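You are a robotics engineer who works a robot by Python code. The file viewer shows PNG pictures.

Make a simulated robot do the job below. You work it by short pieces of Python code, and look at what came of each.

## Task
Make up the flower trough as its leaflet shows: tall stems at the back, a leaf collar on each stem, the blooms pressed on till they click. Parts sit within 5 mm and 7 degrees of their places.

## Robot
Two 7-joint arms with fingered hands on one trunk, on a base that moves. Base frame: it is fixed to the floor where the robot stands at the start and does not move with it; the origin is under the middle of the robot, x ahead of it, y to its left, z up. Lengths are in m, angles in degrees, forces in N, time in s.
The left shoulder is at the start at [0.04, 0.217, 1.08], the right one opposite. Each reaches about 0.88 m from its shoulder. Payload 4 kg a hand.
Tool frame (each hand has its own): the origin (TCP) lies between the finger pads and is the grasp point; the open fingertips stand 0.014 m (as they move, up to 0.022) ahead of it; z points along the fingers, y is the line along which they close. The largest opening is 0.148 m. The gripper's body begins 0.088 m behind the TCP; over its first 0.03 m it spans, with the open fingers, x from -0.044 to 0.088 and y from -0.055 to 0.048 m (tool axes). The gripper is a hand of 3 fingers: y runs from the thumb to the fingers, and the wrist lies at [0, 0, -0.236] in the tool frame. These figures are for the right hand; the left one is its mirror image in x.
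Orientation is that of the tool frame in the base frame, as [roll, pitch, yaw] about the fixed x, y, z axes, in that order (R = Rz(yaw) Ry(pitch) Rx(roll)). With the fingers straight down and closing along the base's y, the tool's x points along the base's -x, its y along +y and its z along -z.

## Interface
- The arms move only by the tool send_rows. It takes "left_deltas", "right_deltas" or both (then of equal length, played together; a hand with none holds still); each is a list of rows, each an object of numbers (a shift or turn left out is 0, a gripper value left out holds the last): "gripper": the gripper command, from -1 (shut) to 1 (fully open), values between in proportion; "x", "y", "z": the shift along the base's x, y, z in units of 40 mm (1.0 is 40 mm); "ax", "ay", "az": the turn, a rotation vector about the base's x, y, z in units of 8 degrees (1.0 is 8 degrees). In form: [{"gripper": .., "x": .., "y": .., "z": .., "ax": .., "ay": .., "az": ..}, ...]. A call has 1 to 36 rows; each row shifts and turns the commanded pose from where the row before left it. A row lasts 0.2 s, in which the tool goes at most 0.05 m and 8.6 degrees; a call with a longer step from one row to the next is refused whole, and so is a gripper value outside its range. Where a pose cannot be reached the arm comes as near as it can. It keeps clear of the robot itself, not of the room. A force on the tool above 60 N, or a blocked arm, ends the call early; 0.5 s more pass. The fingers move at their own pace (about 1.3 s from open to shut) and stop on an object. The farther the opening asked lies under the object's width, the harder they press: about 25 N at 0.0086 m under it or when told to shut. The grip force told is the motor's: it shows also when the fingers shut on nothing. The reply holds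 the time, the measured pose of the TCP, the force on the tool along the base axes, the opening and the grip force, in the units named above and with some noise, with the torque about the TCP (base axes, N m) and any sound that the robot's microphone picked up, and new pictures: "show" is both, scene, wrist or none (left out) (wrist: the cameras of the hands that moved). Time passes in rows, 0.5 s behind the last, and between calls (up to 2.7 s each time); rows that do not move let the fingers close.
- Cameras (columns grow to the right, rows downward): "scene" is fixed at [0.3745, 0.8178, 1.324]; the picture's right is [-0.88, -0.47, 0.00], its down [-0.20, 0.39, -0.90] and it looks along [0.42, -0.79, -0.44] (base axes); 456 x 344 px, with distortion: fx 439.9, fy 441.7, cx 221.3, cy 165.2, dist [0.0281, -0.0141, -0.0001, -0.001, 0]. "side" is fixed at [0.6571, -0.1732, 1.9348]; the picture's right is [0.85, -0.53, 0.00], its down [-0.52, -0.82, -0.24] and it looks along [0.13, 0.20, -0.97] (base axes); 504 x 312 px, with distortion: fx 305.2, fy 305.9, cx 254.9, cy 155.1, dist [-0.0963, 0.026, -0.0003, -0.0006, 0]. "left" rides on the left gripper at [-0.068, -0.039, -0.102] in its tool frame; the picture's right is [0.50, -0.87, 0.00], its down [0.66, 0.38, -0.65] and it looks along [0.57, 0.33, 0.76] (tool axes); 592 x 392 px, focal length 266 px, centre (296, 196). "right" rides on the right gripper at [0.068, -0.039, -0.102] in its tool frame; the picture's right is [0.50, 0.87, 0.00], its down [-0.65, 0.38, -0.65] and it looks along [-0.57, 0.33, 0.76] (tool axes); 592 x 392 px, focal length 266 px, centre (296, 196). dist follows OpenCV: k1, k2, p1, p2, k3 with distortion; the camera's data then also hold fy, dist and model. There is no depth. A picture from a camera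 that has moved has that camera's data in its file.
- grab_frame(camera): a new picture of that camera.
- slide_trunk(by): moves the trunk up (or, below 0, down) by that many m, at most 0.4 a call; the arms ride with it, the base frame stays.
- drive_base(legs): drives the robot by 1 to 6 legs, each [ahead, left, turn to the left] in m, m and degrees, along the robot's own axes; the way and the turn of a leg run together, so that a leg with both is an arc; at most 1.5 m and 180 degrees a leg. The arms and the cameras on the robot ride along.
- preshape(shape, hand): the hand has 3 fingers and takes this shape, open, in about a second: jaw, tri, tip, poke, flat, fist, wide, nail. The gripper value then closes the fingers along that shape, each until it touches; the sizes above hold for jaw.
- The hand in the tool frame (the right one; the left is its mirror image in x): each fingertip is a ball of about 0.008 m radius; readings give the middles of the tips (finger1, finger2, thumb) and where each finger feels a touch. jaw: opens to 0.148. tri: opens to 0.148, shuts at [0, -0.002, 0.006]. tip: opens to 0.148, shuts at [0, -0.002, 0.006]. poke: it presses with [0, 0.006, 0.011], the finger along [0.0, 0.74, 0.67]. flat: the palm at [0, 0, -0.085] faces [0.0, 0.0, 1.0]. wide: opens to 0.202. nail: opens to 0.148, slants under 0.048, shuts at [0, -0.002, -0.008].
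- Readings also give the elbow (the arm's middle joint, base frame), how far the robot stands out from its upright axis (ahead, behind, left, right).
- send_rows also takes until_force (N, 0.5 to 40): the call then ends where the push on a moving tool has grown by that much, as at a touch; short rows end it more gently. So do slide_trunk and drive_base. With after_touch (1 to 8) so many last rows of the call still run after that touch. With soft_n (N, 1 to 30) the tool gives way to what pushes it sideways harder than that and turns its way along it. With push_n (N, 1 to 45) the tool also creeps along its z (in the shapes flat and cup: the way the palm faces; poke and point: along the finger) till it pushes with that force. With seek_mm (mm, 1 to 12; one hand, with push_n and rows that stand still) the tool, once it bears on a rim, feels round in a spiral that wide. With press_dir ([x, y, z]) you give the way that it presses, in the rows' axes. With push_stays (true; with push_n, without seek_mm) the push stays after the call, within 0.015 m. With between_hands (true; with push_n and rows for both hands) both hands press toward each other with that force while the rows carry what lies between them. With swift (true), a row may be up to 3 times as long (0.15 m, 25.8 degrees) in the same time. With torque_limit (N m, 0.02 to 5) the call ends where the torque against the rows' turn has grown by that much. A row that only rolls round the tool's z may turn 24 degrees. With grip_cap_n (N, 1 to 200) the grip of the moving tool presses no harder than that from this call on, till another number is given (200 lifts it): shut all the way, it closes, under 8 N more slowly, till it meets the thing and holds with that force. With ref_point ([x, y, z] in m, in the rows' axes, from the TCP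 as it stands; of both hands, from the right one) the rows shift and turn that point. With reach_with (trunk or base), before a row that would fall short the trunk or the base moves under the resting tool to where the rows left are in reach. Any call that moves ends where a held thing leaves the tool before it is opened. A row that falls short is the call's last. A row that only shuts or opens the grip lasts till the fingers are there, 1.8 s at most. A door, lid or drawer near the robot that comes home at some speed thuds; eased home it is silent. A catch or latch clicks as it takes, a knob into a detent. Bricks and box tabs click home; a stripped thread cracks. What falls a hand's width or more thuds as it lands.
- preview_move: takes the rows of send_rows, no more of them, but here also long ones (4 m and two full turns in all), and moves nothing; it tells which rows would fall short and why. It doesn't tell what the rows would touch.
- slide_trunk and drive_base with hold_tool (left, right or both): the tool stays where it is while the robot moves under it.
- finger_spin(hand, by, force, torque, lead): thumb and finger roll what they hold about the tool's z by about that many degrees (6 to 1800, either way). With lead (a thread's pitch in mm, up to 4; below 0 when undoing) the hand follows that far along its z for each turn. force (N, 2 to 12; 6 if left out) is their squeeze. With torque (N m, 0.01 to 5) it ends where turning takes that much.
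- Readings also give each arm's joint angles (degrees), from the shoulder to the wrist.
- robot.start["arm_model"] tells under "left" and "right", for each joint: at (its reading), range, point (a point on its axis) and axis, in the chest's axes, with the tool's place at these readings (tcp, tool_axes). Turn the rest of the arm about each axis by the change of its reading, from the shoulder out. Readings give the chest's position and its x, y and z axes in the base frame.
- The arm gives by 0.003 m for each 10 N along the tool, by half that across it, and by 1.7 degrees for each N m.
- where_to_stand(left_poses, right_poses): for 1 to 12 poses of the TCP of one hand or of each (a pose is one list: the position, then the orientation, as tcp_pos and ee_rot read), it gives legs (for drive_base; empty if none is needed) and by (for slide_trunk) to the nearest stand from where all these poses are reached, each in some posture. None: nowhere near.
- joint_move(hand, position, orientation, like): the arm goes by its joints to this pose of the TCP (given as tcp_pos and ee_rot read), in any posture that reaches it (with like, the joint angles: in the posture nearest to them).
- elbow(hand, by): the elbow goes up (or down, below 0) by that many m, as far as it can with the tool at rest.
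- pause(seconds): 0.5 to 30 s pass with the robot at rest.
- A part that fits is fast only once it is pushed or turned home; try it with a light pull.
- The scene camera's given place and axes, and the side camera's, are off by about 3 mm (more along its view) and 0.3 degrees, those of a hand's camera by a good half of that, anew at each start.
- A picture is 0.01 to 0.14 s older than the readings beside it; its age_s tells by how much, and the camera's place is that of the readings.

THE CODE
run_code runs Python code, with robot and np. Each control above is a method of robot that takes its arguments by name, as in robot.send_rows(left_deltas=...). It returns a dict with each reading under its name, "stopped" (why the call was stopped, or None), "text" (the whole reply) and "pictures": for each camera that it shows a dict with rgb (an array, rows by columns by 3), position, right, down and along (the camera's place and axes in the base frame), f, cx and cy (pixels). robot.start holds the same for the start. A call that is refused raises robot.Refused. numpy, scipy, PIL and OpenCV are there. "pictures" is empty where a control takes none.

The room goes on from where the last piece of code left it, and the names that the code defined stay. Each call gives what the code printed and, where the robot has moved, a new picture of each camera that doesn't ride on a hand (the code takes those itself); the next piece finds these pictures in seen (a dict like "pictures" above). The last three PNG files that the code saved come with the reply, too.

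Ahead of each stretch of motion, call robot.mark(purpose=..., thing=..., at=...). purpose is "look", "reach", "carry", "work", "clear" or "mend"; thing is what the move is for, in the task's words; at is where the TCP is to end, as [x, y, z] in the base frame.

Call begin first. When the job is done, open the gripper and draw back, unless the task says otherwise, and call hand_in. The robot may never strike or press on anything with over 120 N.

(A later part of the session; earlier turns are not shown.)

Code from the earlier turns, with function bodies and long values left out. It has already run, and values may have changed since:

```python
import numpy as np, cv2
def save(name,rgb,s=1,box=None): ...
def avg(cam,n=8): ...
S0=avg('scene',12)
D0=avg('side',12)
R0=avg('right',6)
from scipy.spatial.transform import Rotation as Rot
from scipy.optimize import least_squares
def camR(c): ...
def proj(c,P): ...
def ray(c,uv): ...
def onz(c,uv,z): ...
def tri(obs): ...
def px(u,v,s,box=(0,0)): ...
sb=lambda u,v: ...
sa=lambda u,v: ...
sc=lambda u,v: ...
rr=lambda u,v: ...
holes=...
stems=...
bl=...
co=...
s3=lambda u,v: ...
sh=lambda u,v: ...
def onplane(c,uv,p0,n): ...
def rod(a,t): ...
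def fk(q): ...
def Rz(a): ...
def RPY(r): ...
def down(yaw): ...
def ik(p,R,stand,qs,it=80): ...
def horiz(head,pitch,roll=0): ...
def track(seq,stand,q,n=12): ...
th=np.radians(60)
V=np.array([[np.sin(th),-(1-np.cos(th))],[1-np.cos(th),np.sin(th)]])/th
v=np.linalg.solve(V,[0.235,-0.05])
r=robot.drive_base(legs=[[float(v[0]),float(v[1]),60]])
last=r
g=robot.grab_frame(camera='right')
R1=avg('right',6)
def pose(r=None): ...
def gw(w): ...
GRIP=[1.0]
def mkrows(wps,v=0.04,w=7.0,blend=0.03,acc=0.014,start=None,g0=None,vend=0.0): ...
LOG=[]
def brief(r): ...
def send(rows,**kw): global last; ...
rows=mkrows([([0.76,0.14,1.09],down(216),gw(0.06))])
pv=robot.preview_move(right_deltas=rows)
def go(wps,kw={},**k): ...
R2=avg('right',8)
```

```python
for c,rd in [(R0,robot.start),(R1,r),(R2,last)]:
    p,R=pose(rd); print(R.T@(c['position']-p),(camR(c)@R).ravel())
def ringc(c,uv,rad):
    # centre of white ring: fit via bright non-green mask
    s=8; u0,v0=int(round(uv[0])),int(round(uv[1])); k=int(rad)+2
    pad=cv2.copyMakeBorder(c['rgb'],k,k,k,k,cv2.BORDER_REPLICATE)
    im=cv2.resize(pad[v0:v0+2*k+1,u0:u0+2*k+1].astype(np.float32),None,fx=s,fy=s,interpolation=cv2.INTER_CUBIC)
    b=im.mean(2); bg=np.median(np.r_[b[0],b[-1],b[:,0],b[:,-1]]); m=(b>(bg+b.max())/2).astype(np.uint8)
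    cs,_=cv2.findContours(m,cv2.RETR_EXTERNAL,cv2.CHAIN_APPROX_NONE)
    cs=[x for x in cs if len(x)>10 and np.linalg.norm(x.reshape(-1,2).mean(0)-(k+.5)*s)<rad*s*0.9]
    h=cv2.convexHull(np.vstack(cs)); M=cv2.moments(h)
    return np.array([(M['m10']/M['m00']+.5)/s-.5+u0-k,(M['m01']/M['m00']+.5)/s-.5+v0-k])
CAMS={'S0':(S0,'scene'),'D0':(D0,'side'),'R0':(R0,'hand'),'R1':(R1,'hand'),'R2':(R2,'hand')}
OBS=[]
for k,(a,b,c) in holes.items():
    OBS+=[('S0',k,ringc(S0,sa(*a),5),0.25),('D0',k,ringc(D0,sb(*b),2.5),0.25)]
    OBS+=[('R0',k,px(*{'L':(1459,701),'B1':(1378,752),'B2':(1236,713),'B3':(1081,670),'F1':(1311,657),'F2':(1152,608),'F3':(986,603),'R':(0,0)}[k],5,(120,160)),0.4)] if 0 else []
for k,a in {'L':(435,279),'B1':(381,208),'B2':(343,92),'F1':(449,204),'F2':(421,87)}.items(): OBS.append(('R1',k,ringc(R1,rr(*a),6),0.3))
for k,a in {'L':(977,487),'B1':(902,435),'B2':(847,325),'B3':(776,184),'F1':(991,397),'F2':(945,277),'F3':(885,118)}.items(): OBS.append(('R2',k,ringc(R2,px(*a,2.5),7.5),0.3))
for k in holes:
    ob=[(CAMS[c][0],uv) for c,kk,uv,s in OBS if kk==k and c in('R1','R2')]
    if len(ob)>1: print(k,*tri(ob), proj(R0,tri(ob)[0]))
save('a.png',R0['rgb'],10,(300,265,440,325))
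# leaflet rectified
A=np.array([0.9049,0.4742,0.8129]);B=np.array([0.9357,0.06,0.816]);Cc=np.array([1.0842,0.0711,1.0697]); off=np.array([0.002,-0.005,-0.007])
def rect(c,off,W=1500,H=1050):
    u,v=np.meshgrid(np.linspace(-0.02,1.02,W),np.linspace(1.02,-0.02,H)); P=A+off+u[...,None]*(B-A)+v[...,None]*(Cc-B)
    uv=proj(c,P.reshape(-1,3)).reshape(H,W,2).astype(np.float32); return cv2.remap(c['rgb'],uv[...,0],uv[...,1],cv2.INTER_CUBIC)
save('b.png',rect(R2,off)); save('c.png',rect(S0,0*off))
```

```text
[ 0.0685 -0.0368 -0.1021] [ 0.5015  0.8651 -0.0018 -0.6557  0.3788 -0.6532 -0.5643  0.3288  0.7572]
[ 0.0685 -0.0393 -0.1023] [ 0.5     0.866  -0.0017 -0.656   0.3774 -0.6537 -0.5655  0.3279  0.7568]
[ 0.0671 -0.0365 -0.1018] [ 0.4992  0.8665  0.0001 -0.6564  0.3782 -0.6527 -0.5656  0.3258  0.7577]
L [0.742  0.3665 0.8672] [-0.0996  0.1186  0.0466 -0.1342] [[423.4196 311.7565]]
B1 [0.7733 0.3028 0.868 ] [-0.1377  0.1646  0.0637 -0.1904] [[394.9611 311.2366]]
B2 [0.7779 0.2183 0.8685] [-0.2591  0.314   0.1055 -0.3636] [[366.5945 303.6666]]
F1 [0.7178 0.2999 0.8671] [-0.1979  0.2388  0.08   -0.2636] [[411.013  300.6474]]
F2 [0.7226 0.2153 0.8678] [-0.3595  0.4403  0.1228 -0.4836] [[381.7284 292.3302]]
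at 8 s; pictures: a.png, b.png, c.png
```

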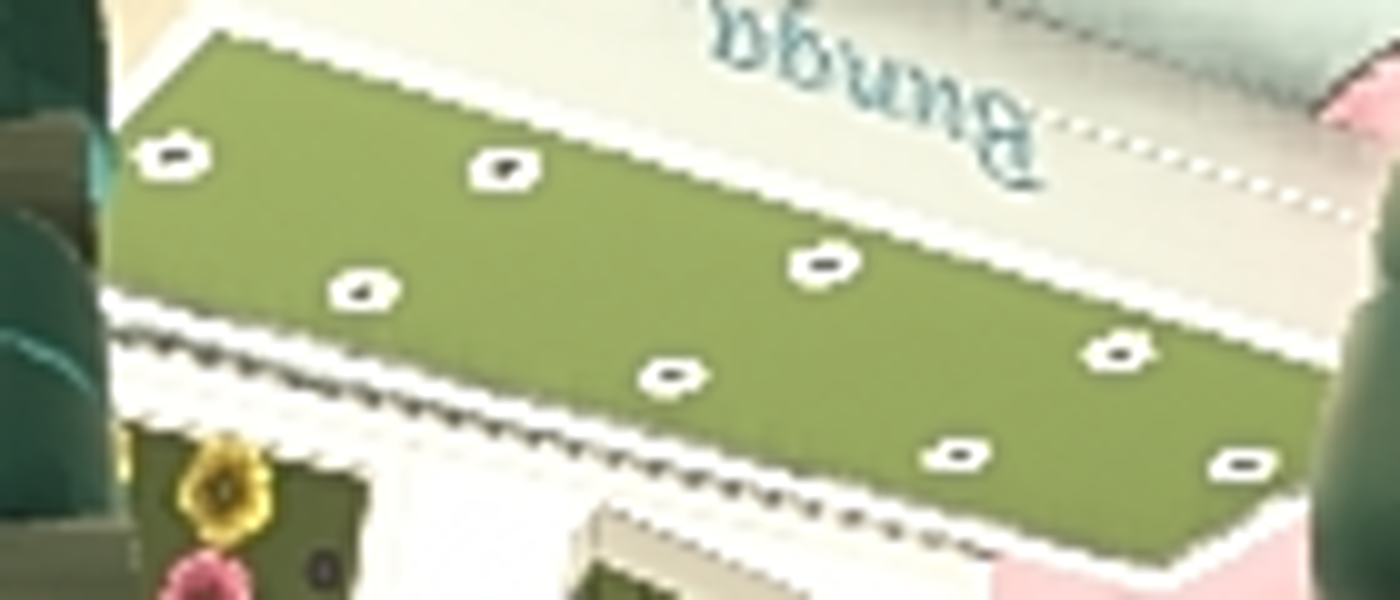

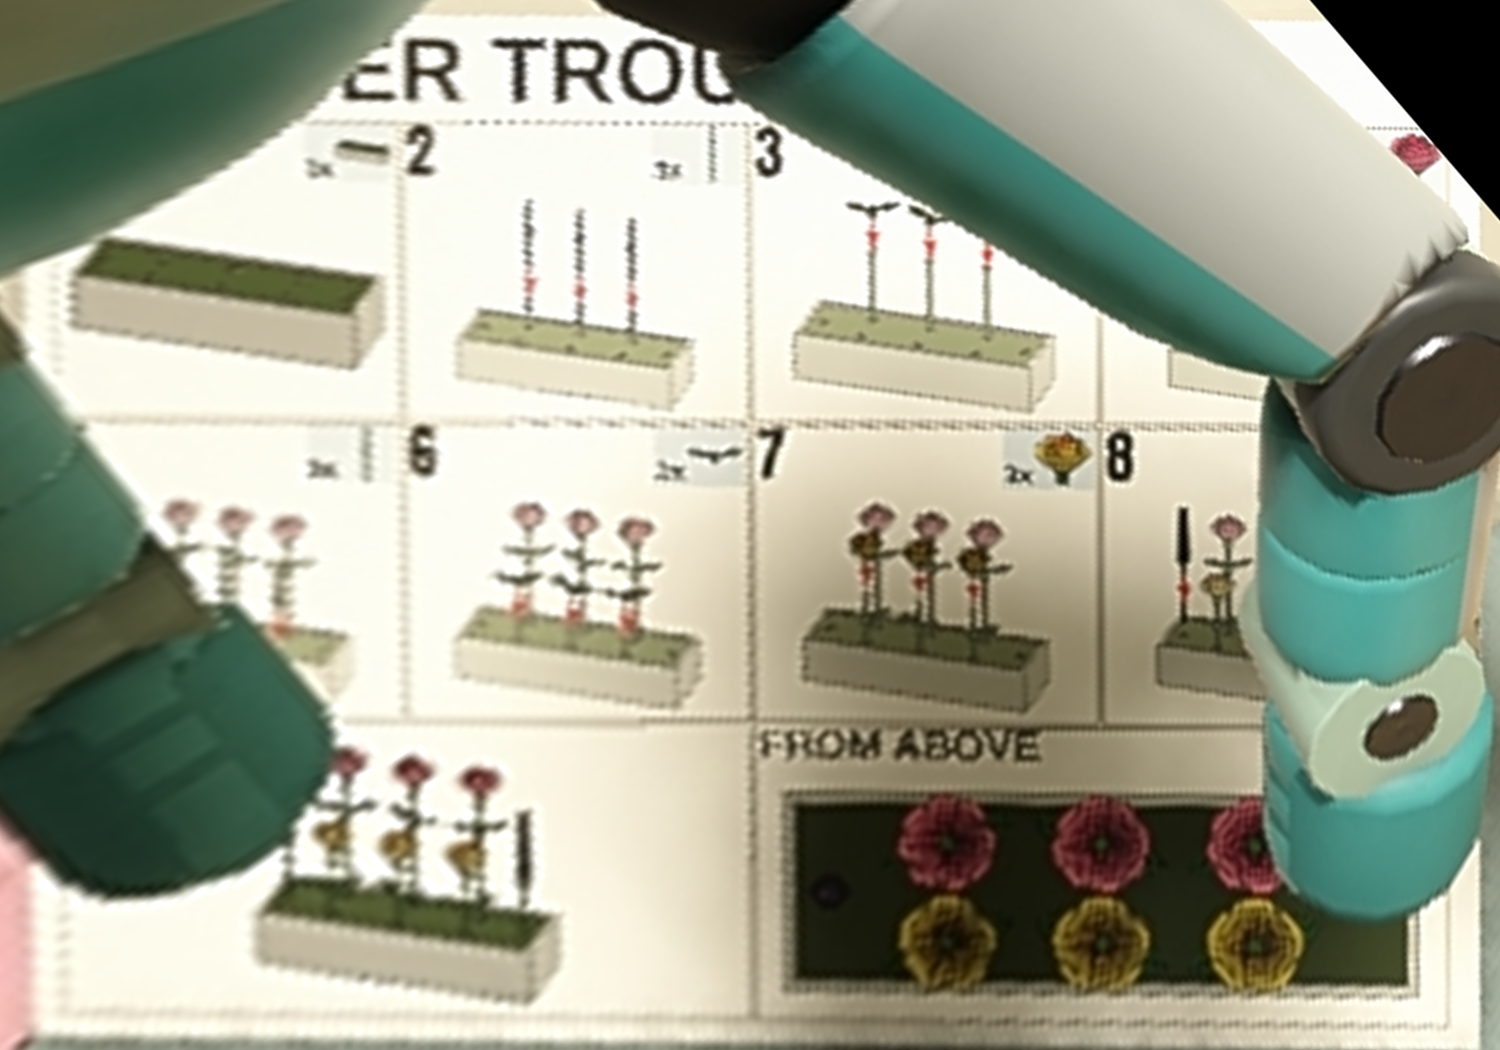

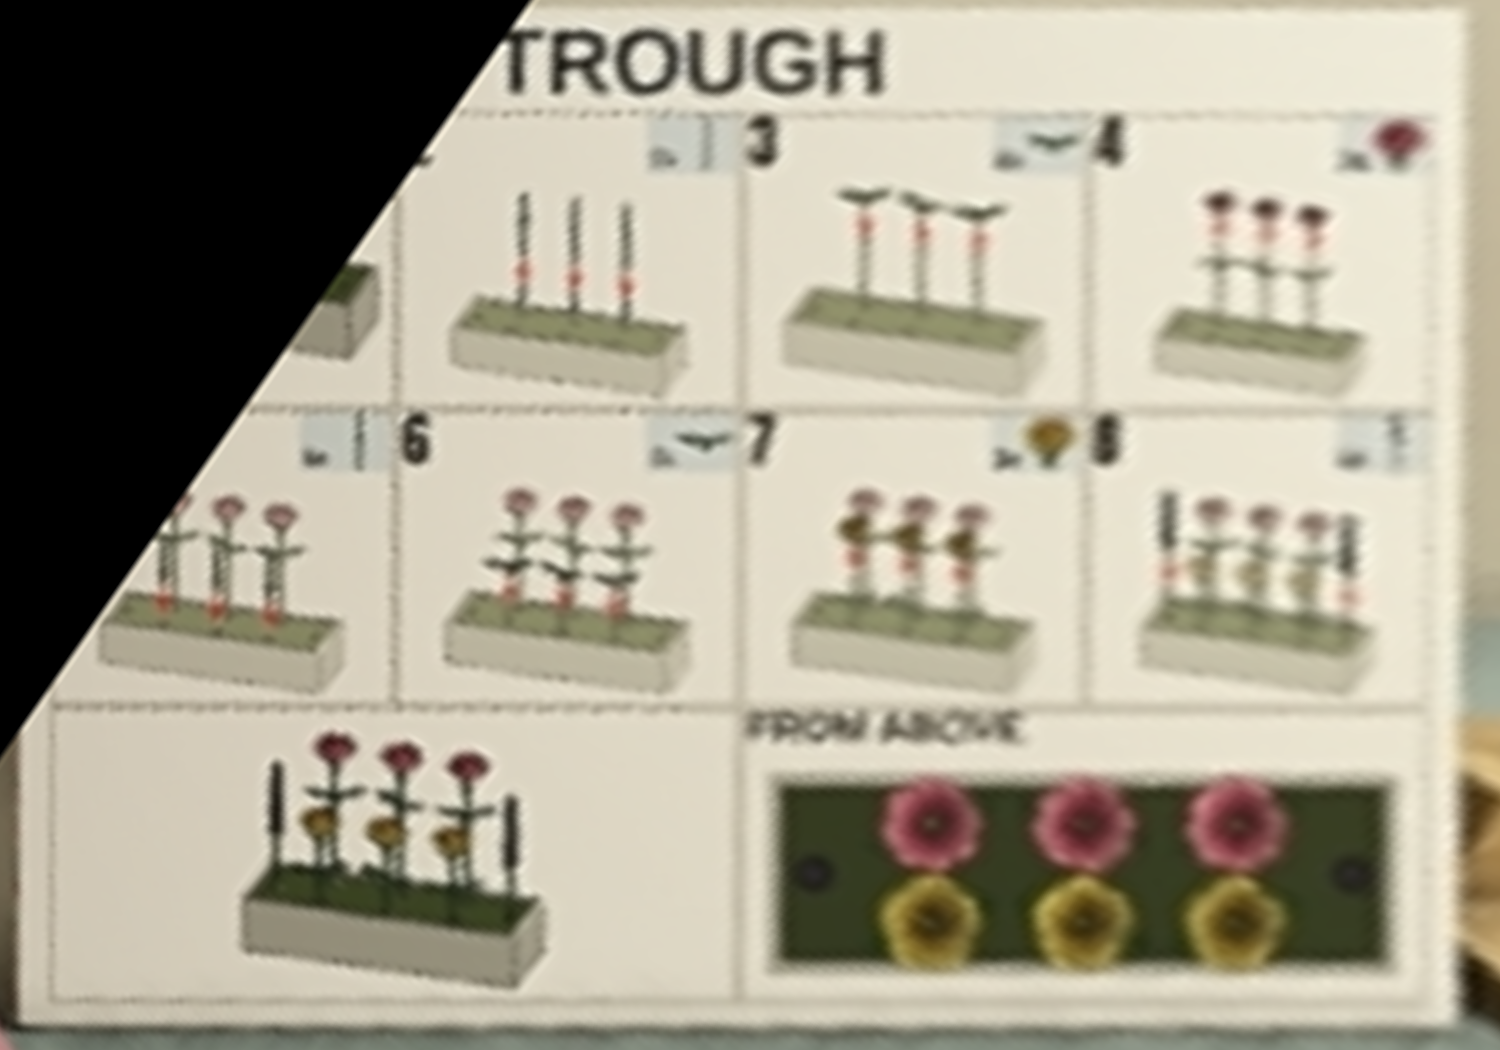

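```python
R2b=avg('right',24)
im=rect(R2b,off,3000,2100)[1540:2040,1540:2880].astype(float)
gch=im[...,1]-im[...,0]
a=np.clip((gch+2)*16,0,255); b=np.clip(im*4,0,255)
im2=rect(S0,0*off,3000,2100)[1500:2000,1510:2850].astype(float)
save('a.png',np.vstack([np.repeat(a[...,None],3,2),b,np.repeat(np.clip((im2[...,1]-im2[...,0]+4)*12,0,255)[...,None],3,2)]))
for k,a in {'L':(1243,464),'B1':(957,454),'B2':(671,375),'B3':(363,291),'F1':(1118,353),'F2':(824,264),'F3':(505,168),'R':(173,156)}.items(): OBS.append(('R0',k,px(*a,10,(300,265)),0.3))
for k,(a,b,c,d) in stems.items():
    OBS+=[('S0',k+'b',sc(*a),0.6),('D0',k+'b',sb(*b),0.6),('S0',k+'t',sc(*c),0.7),('D0',k+'t',sb(*d),0.7)]
r5=lambda u,v:px(u,v,5,(120,160))
for k,a in {'T1b':(590,764),'V1b':(492,744),'S1b':(389,720),'T2b':(283,698),'S1t':(340,894),'C1':(826,344),'C2':(712,506),'C3':(498,424),'C4':(336,351),'C5':(133,251),'C6':(427,603)}.items(): OBS.append(('R0',k,r5(*a),0.6))
OBS.append(('R2','T1b',px(200,103,2.5),0.8))
for k,(a,b) in co.items(): OBS+=[('S0',k,sc(*a),0.7),('D0',k,sb(*b),0.4)]
OBS.append(('D0','C2',sb(549,873),0.4))
for k,(a,b) in bl.items(): OBS+=[('S0',k,sc(*a),1.5),('D0',k,sb(*b),0.5)]
def corr(c,x):
    c2=dict(c); M=camR(c); c2['position']=c['position']+x[:3]@M; M2=Rot.from_rotvec(x[3:6]).as_matrix()@M; c2['right'],c2['down'],c2['along']=M2; return c2
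PTS={}
def bundle(verbose=True):
    global X
    names=sorted({o[1] for o in OBS}); idx={n:i for i,n in enumerate(names)}
    P0=np.array([PTS[n] if n in PTS else tri([(CAMS[c][0],uv) for c,k,uv,s in OBS if k==n])[0] for n in names])
    grp={'scene':0,'side':1,'hand':2}
    by={}
    for c,k,uv,s in OBS: by.setdefault(c,[]).append((idx[k],uv,s))
    by={c:(np.array([o[0] for o in v]),np.array([o[1] for o in v]),np.array([o[2] for o in v])) for c,v in by.items()}
    def res(x):
        P=x[18:].reshape(-1,3); out=[]
        for c,(ii,uv,s) in by.items():
            g=grp[CAMS[c][1]]; out.append(((proj(corr(CAMS[c][0],x[6*g:6*g+6]),P[ii])-uv)/s[:,None]).ravel())
        sg=np.r_[[.003,.003,.006],[.005]*3,[.003,.003,.006],[.005]*3,[.0015,.0015,.003],[.003]*3]
        hz=np.array([P[idx[k],2] for k in holes]); 
        return np.concatenate(out+[x[:18]/sg,(hz-hz.mean())/0.0002])
    s=least_squares(res,np.r_[np.zeros(18),P0.ravel()],x_scale=1e-3,loss='soft_l1')
    X={g:s.x[6*i:6*i+6] for g,i in grp.items()}
    for n,i in idx.items(): PTS[n]=s.x[18:].reshape(-1,3)[i]
    if verbose:
        sd=np.sqrt(np.diag(np.linalg.inv(s.jac.T@s.jac)))
        print('rms',np.sqrt(np.mean(s.fun**2)),X,'sd hand',sd[12:18])
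    return s
s=bundle()
for k,v in PTS.items(): print(k,v)
```

```text
rms 0.3720144883395043 {'scene': array([-0.0002,  0.007 , -0.0046, -0.0001, -0.0049,  0.0025]), 'side': array([ 0.001 , -0.0011, -0.0019, -0.0001, -0.0068,  0.0045]), 'hand': array([-0.0005,  0.0014,  0.0021,  0.0023, -0.0012,  0.0049])} sd hand [0.0011 0.0019 0.0024 0.0017 0.0016 0.0016]
B1 [0.7753 0.3084 0.864 ]
B2 [0.7803 0.2231 0.864 ]
B3 [0.7854 0.1384 0.8639]
C1 [ 0.6986 -0.0425  0.8173]
C2 [ 0.8203 -0.0338  0.816 ]
C3 [ 0.8121 -0.1375  0.8171]
C4 [ 0.7997 -0.2089  0.818 ]
C5 [ 0.782  -0.288   0.8184]
C6 [ 0.9628 -0.1205  0.8162]
F1 [0.7191 0.3048 0.8639]
F2 [0.7243 0.2196 0.8639]
F3 [0.7295 0.1348 0.8639]
L [0.7431 0.3718 0.864 ]
P1 [ 0.9024 -0.0934  0.842 ]
P2 [ 0.9097 -0.2325  0.8424]
P3 [ 0.915  -0.3028  0.8429]
R [0.7614 0.0713 0.8639]
S1b [ 1.0196 -0.1125  0.8487]
S1t [ 1.0173 -0.1123  0.9312]
S2b [ 1.0259 -0.2168  0.8483]
S2t [ 1.0252 -0.2155  0.9325]
S3b [ 1.0353 -0.3727  0.8507]
S3t [ 1.0332 -0.3695  0.9351]
T1b [ 1.0132 -0.0076  0.8477]
T1t [ 1.0129 -0.0076  1.007 ]
T2b [ 1.0226 -0.1641  0.849 ]
T2t [ 1.0226 -0.1646  1.0067]
T3b [ 1.0282 -0.2682  0.8493]
T3t [ 1.0291 -0.2688  1.0077]
V1b [ 1.0162 -0.0606  0.8487]
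V1t [ 1.0166 -0.06    1.0085]
V2b [ 1.0317 -0.3205  0.8506]
V2t [ 1.0325 -0.3208  1.01  ]
Y1 [ 0.8974 -0.0229  0.8418]
Y2 [ 0.9065 -0.1627  0.8421]
Y3 [ 0.9193 -0.3715  0.845 ]
at 8 s; pictures: a.png
```

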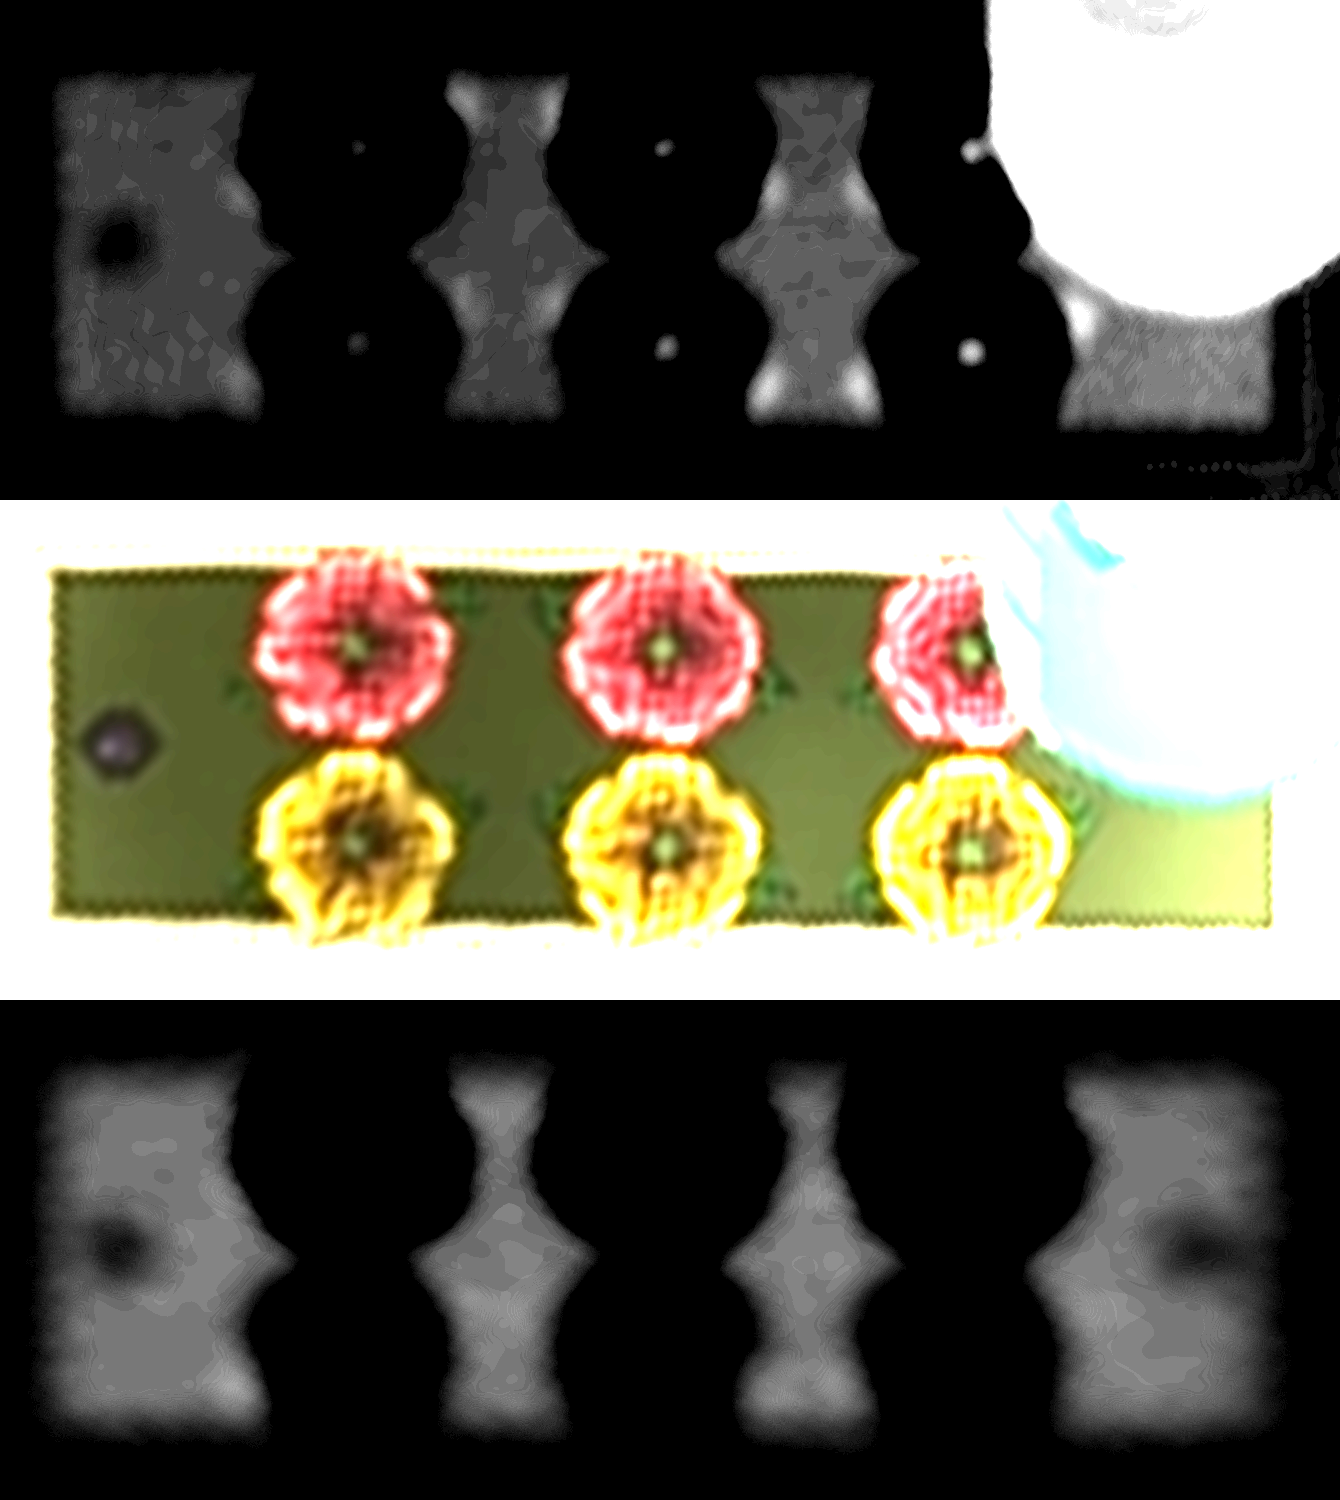

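```python
CAMOFF=np.array([0.068,-0.0392,-0.102]); al=np.array([-0.5653,0.3264,0.7576]); al/=np.linalg.norm(al); ri=np.array([0.5,np.sqrt(3)/2,0]); CAMM=np.array([ri,np.cross(al,ri),al])
def tcp_from(c):
    R=Rot.from_matrix(camR(c).T@CAMM).as_matrix(); return c['position']-R@CAMOFF,R
OFFS=[]
def pose(r=None):
    if r is not None: return np.array(r['right_tcp_pos'],float),RPY(r['right_ee_rot'])
    c=robot.grab_frame(camera='right')['pictures']['right']; p,R=tcp_from(c)
    return p,R
def showpose():
    p,R=pose(); OFFS.append(R.T@(np.array(last['right_tcp_pos'])-p)); print('   cam-tcp',p,Rot.from_matrix(R).as_euler('xyz',degrees=True).round(2))
showpose()
go([([0.95,0.02,1.075],down(214),gw(0.05)),([1.013,-0.008,1.045],down(214),gw(0.044))])
showpose()
R3=avg('right',8); save('a.png',R3['rgb'],2.5)
S1_=avg('scene',6); save('b.png',S1_['rgb'],6,(90,0,250,180))
print(last['right_fingertips'],last['right_elbow'],last['chest position'])
```

```text
cam-tcp [0.7909 0.112  1.099 ] [ 179.81   -0.1  -146.35]
t 11.0 | tcp_pos [1.0143, -0.0099, 1.0468] | ee_rot [-179.8, 0.1, -145.7] | ft_force [-0.1, 0.2, 0.2] | moment [0.0, 0.04, 0.02] | width 0.0437 | grip_force 0.0 | joint angles [108.1, 74.6, -97.8, 62.9, -134.4, 125.2, 59.5]
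   >> None ["right joints allow a turn about the tool's z of: [120.0, -240.0]"]
   cam-tcp [ 1.0144 -0.0081  1.0474] [-179.95    0.18 -145.67]
[[0.0262, 0.0148, 0.0064], [-0.0258, 0.0152, 0.0064], [0.0002, -0.03, 0.0059]] [0.8018, -0.1957, 1.2358] [0.2413, -0.0506, 1.1975]
at 11 s; pictures: scene, side, a.png, b.png
```

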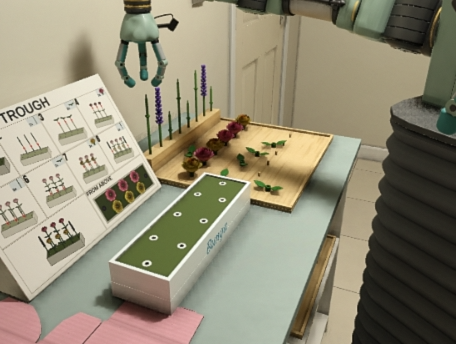

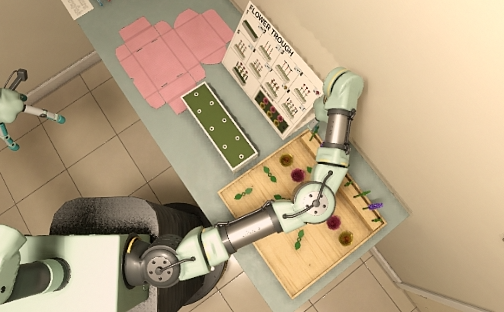

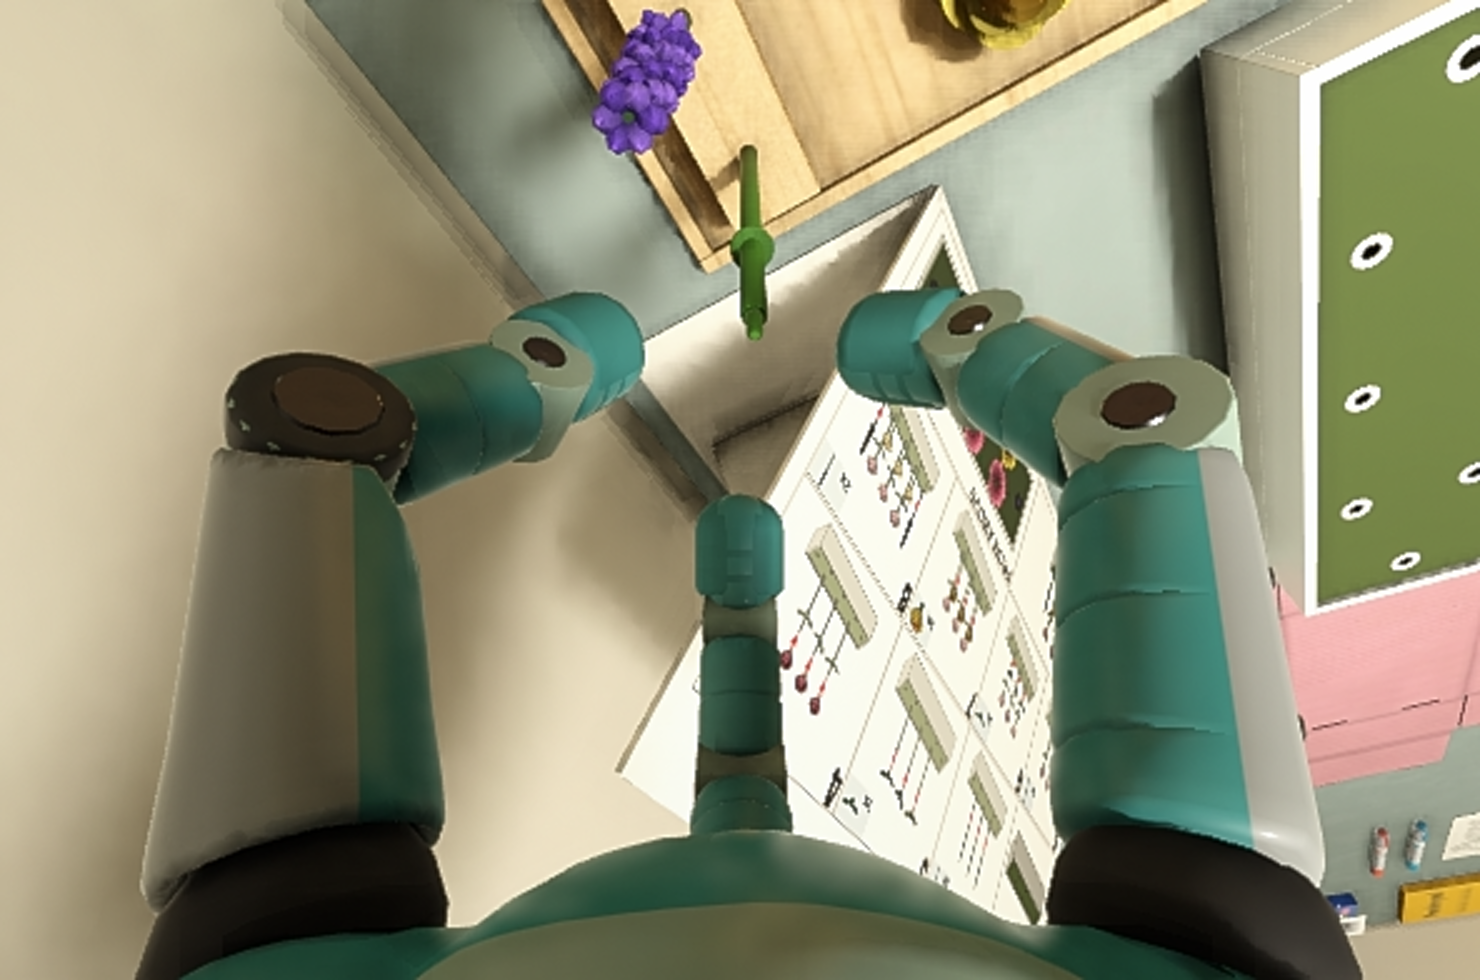

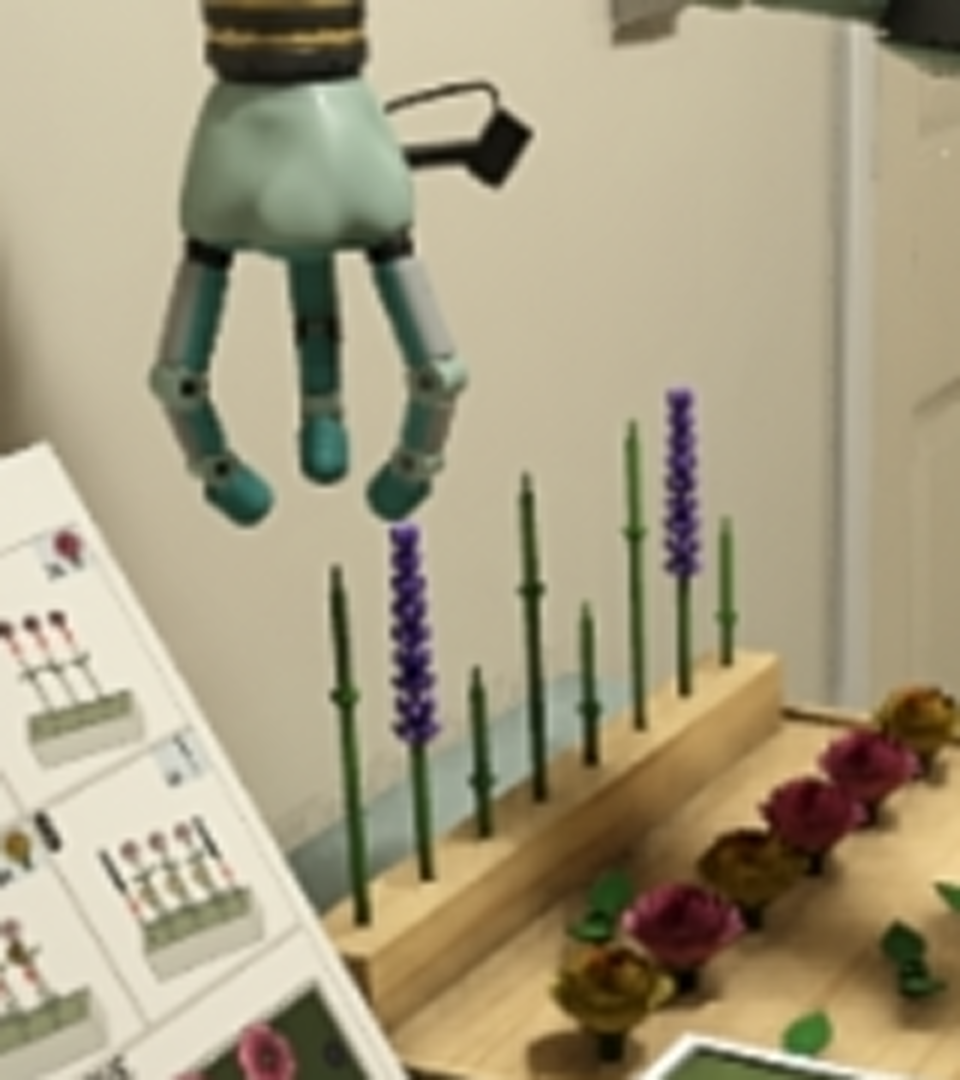

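```python
CAMS['R3']=(R3,'hand'); r25=lambda u,v:px(u,v,2.5)
for k,a in {'L':(1405,560),'B1':(1356,508),'B2':(1362,397),'B3':(1372,249)}.items(): OBS.append(('R3',k,ringc(R3,r25(*a),9 if k=='B3' else 7.5),0.3))
save('a.png',R3['rgb'],8,(230,0,370,160))
OBS+=[('R3','T1t',r25(755,332),0.4),('R3','T1b',r25(749,153),0.5),('R3','V1t',r25(628,118),0.4),('R3','T1m',r25(752,246),0.5),('S0','T1m',sc(140,527),0.4),('D0','T1m',sb(777,660),1.0)]
s=bundle()
for k in ['T1t','T1m','T1b','V1t','B1','B2','B3','T2t','T3t']: print(k,PTS[k])
def HC(c): return corr(c,X['hand'])
def SC(c): return corr(c,X['scene'])
def DC(c): return corr(c,X['side'])
for c,k,uv,sg in OBS:
    if c in('R3','R2'): print(c,k,proj(corr(CAMS[c][0],X[CAMS[c][1]]),PTS[k])[0]-uv)
p,R=pose(); print(proj(HC(R3),[p+R@[0,0,z] for z in (0,0.04,0.1,0.2)])*2.5+0.75, proj(HC(R3),p+R@[-0.026,0.015,0.006])*2.5+.75)
```

```text
rms 0.43872677361756235 {'scene': array([-0.0007,  0.0077, -0.0016, -0.0018, -0.0065,  0.0007]), 'side': array([ 0.0008, -0.0006, -0.0011, -0.0001, -0.0063,  0.0028]), 'hand': array([ 0.0004,  0.0014,  0.0013,  0.0028, -0.0001,  0.0046])} sd hand [0.0009 0.0017 0.0021 0.0011 0.0011 0.0009]
T1t [ 1.01   -0.009   1.0076]
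T1m [ 1.0106 -0.0084  0.9526]
T1b [ 1.0113 -0.008   0.8494]
V1t [ 1.0127 -0.0601  1.0098]
B1 [0.7744 0.3077 0.8654]
B2 [0.7796 0.2226 0.8653]
B3 [0.7848 0.1379 0.8651]
T2t [ 1.0205 -0.1649  1.0078]
T3t [ 1.0268 -0.2688  1.009 ]
R2 L [ 0.2067 -0.0168]
R2 B1 [ 0.0421 -0.0598]
R2 B2 [-0.0671 -0.1746]
R2 B3 [-0.2506 -0.1685]
R2 F1 [0.1053 0.0646]
R2 F2 [ 0.0879 -0.193 ]
R2 F3 [ 0.0666 -0.1865]
R2 T1b [-0.5948 -0.4073]
R3 L [-0.5047 -0.124 ]
R3 B1 [-0.4185 -0.0905]
R3 B2 [ 0.0191 -0.0663]
R3 B3 [0.3447 0.22  ]
R3 T1t [-0.0312  0.0491]
R3 T1b [-0.0102  0.0739]
R3 V1t [-0.034   0.0271]
R3 T1m [-0.044   0.0293]
[[738.6403 444.2601]
 [739.5404 342.3738]
 [740.3874 246.5029]
 [741.1859 156.1299]] [[738.5332 534.1796]]
at 11 s; pictures: a.png
```

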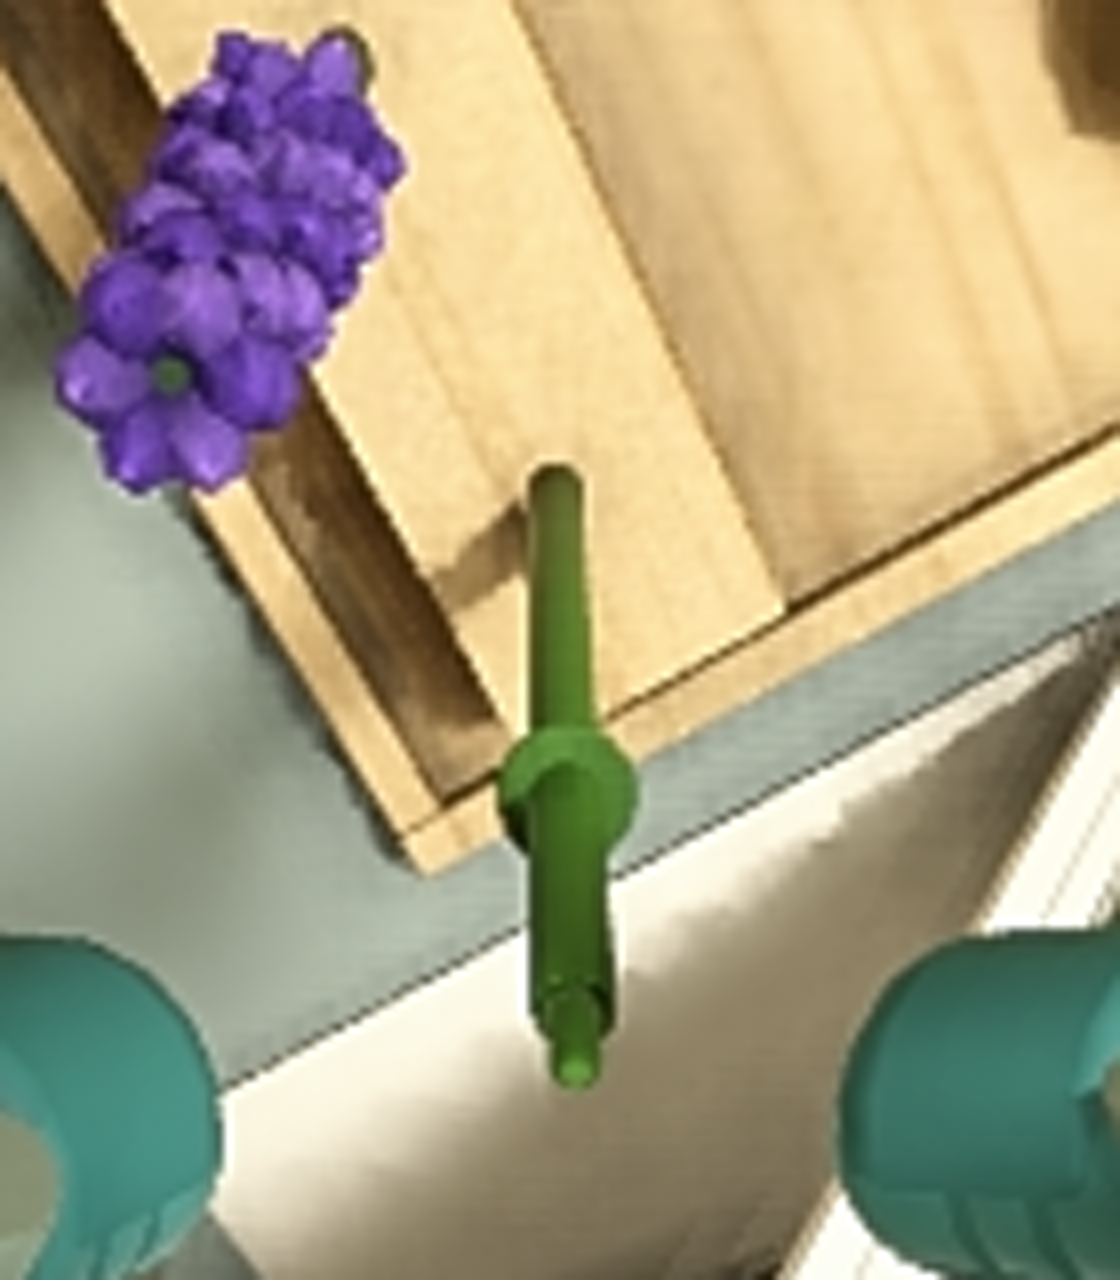

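```python
robot.mark(purpose='reach',thing='tall stem',at=[1.0105,-0.0086,0.969])
go([([1.0105,-0.0086,1.02],down(222),gw(0.026)),([1.0107,-0.0085,0.969],down(225),gw(0.02))],v=0.02,blend=0.01)
showpose()
R4=avg('right',6); save('a.png',R4['rgb'],2.5)
p,R=pose(); print(proj(HC(R4),[PTS['T1t'],PTS['T1m'],PTS['T1b']])*2.5+0.75)
```

```text
t 12.9 | tcp_pos [1.0087, -0.011, 0.967] | ee_rot [-179.8, -0.4, -135.3] | ft_force [0.2, 0.1, 0.7] | moment [0.04, -0.03, 0.01] | width 0.0196 | grip_force 0.1 | joint angles [95.0, 76.8, -95.3, 66.6, -124.5, 109.9, 59.4]
   >> None ["right joints allow a turn about the tool's z of: [110.0, -230.0]"]
   cam-tcp [ 1.0084 -0.01    0.9687] [-179.89   -0.38 -135.11]
[[728.4023 608.5969]
 [730.41   406.8028]
 [732.8352 234.977 ]]
at 13 s; pictures: scene, side, a.png
```

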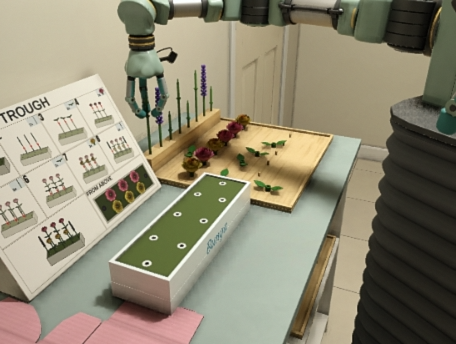

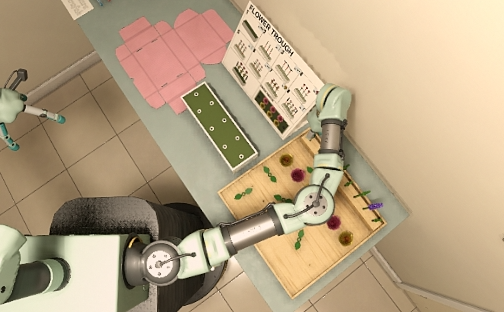

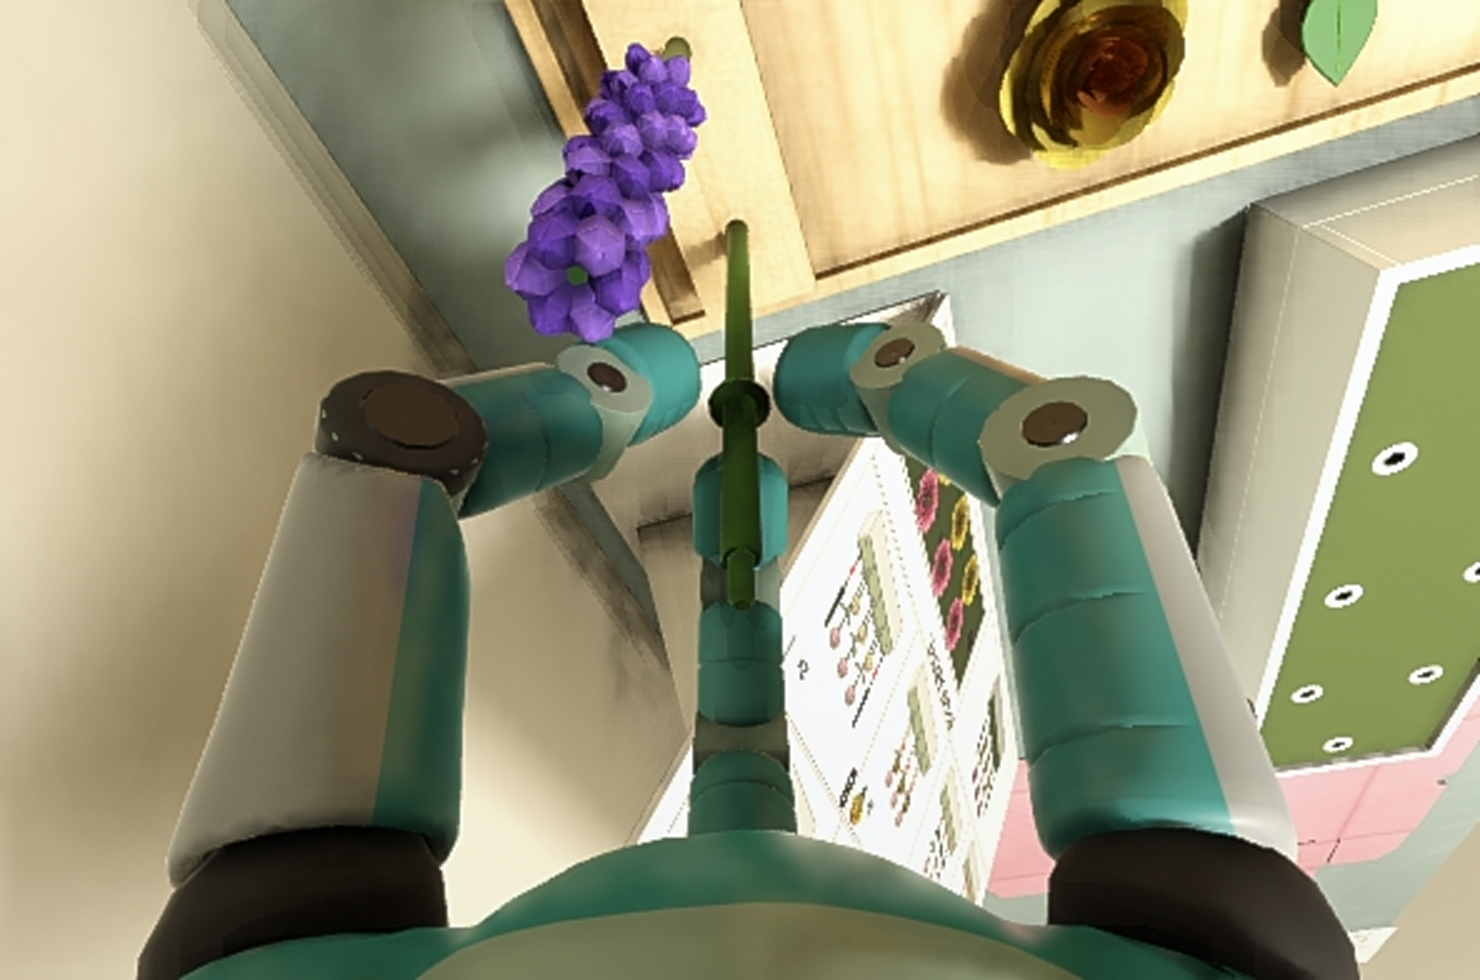

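```python
print(np.array(OFFS))
for i in range(3):
    last=robot.pause(seconds=0.5); brief(last); showpose()
    c=avg('right',2); print(np.abs(c['rgb'].astype(float)-R4['rgb']).mean(), cv2.phaseCorrelate(c['rgb'][:120,250:500].mean(2),R4['rgb'][:120,250:500].mean(2)))
print(last['text'])
```

```text
[[ 0.001  -0.0026 -0.0002]
 [ 0.0011 -0.0015  0.0006]
 [ 0.0005 -0.001   0.0017]]
t 13.4 | tcp_pos [1.0087, -0.0111, 0.967] | ee_rot [-179.8, -0.4, -135.3] | ft_force [0.2, -0.5, -0.2] | moment [-0.01, 0.0, 0.01] | width 0.0204 | grip_force 0.0 | joint angles [95.0, 76.8, -95.3, 66.6, -124.5, 109.9, 59.4]
   >> None ['right_mean force: [-0.02, -0.27, -0.23]']
   cam-tcp [ 1.0084 -0.0101  0.9687] [-179.9    -0.38 -135.11]
3.7735624655267515 ((0.04741788065324215, -0.12095340988006598), 1.006038734696445)
t 13.9 | tcp_pos [1.0087, -0.011, 0.9671] | ee_rot [-179.8, -0.4, -135.3] | ft_force [-0.3, -0.3, -0.2] | moment [-0.04, 0.0, -0.04] | width 0.0204 | grip_force 0.0 | joint angles [95.0, 76.8, -95.3, 66.6, -124.5, 109.9, 59.4]
   >> None ['right_mean force: [-0.11, -0.02, 0.06]']
   cam-tcp [ 1.0084 -0.01    0.9688] [-179.9    -0.38 -135.12]
6.882079943463872 ((0.08303286091046402, -0.010089884484514755), 0.9983633369473924)
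t 14.5 | tcp_pos [1.0087, -0.011, 0.9671] | ee_rot [-179.8, -0.4, -135.3] | ft_force [0.7, -0.4, 0.1] | moment [-0.03, -0.02, -0.01] | width 0.0204 | grip_force 0.0 | joint angles [95.0, 76.8, -95.3, 66.6, -124.5, 109.9, 59.4]
   >> None ['right_mean force: [-0.35, 0.0, -0.28]']
   cam-tcp [ 1.0084 -0.0099  0.9688] [-179.9    -0.38 -135.11]
5.3304490715205 ((0.10395412567922335, 0.04752253199320222), 1.004404913671499)
t: 14.5
left_tcp_pos: [0.2906, 0.3951, 1.1748]
left_ee_rot: [-180.0, 0.0, -120.0]
left_ft_force: [-0.6, -0.4, 0.1]
left_mean force: [-0.14, -0.05, 0.2]
left_moment: [0.0, 0.01, -0.01]
left_width: 0.1479
left_grip_force: 0.0
left_shape: jaw
left_fingertips: [[-0.0705, 0.0407, 0.006], [0.0711, 0.0413, 0.0061], [0.0002, -0.082, 0.0053]]
left_joint angles: [117.9, 40.1, -87.1, 108.9, -108.3, 127.9, -63.3]
left_elbow: [0.018, 0.425, 1.3388]
right_tcp_pos: [1.0087, -0.011, 0.9671]
right_ee_rot: [-179.8, -0.4, -135.3]
right_ft_force: [0.7, -0.4, 0.1]
right_mean force: [-0.35, 0.0, -0.28]
right_moment: [-0.03, -0.02, -0.01]
right_width: 0.0204
right_grip_force: 0.0
right_shape: jaw
right_fingertips: [[0.0159, 0.0088, 0.0058], [-0.0153, 0.009, 0.0066], [-0.0006, -0.0178, 0.0061]]
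right_joint angles: [95.0, 76.8, -95.3, 66.6, -124.5, 109.9, 59.4]
right_elbow: [0.8011, -0.2033, 1.2035]
trunk travel left (down, up): [-0.369, 0.137]
robot x, y, heading: [0.2382, -0.0523, 59.8]
stands out: [0.51, 0.276, 0.491, 0.709]
chest position: [0.2413, -0.0506, 1.1975]
chest axes: [[0.5008, 0.8656, -0.0038], [-0.8656, 0.5008, 0.0015], [0.0032, 0.0025, 1.0]]
at 14 s; pictures: scene, side
```

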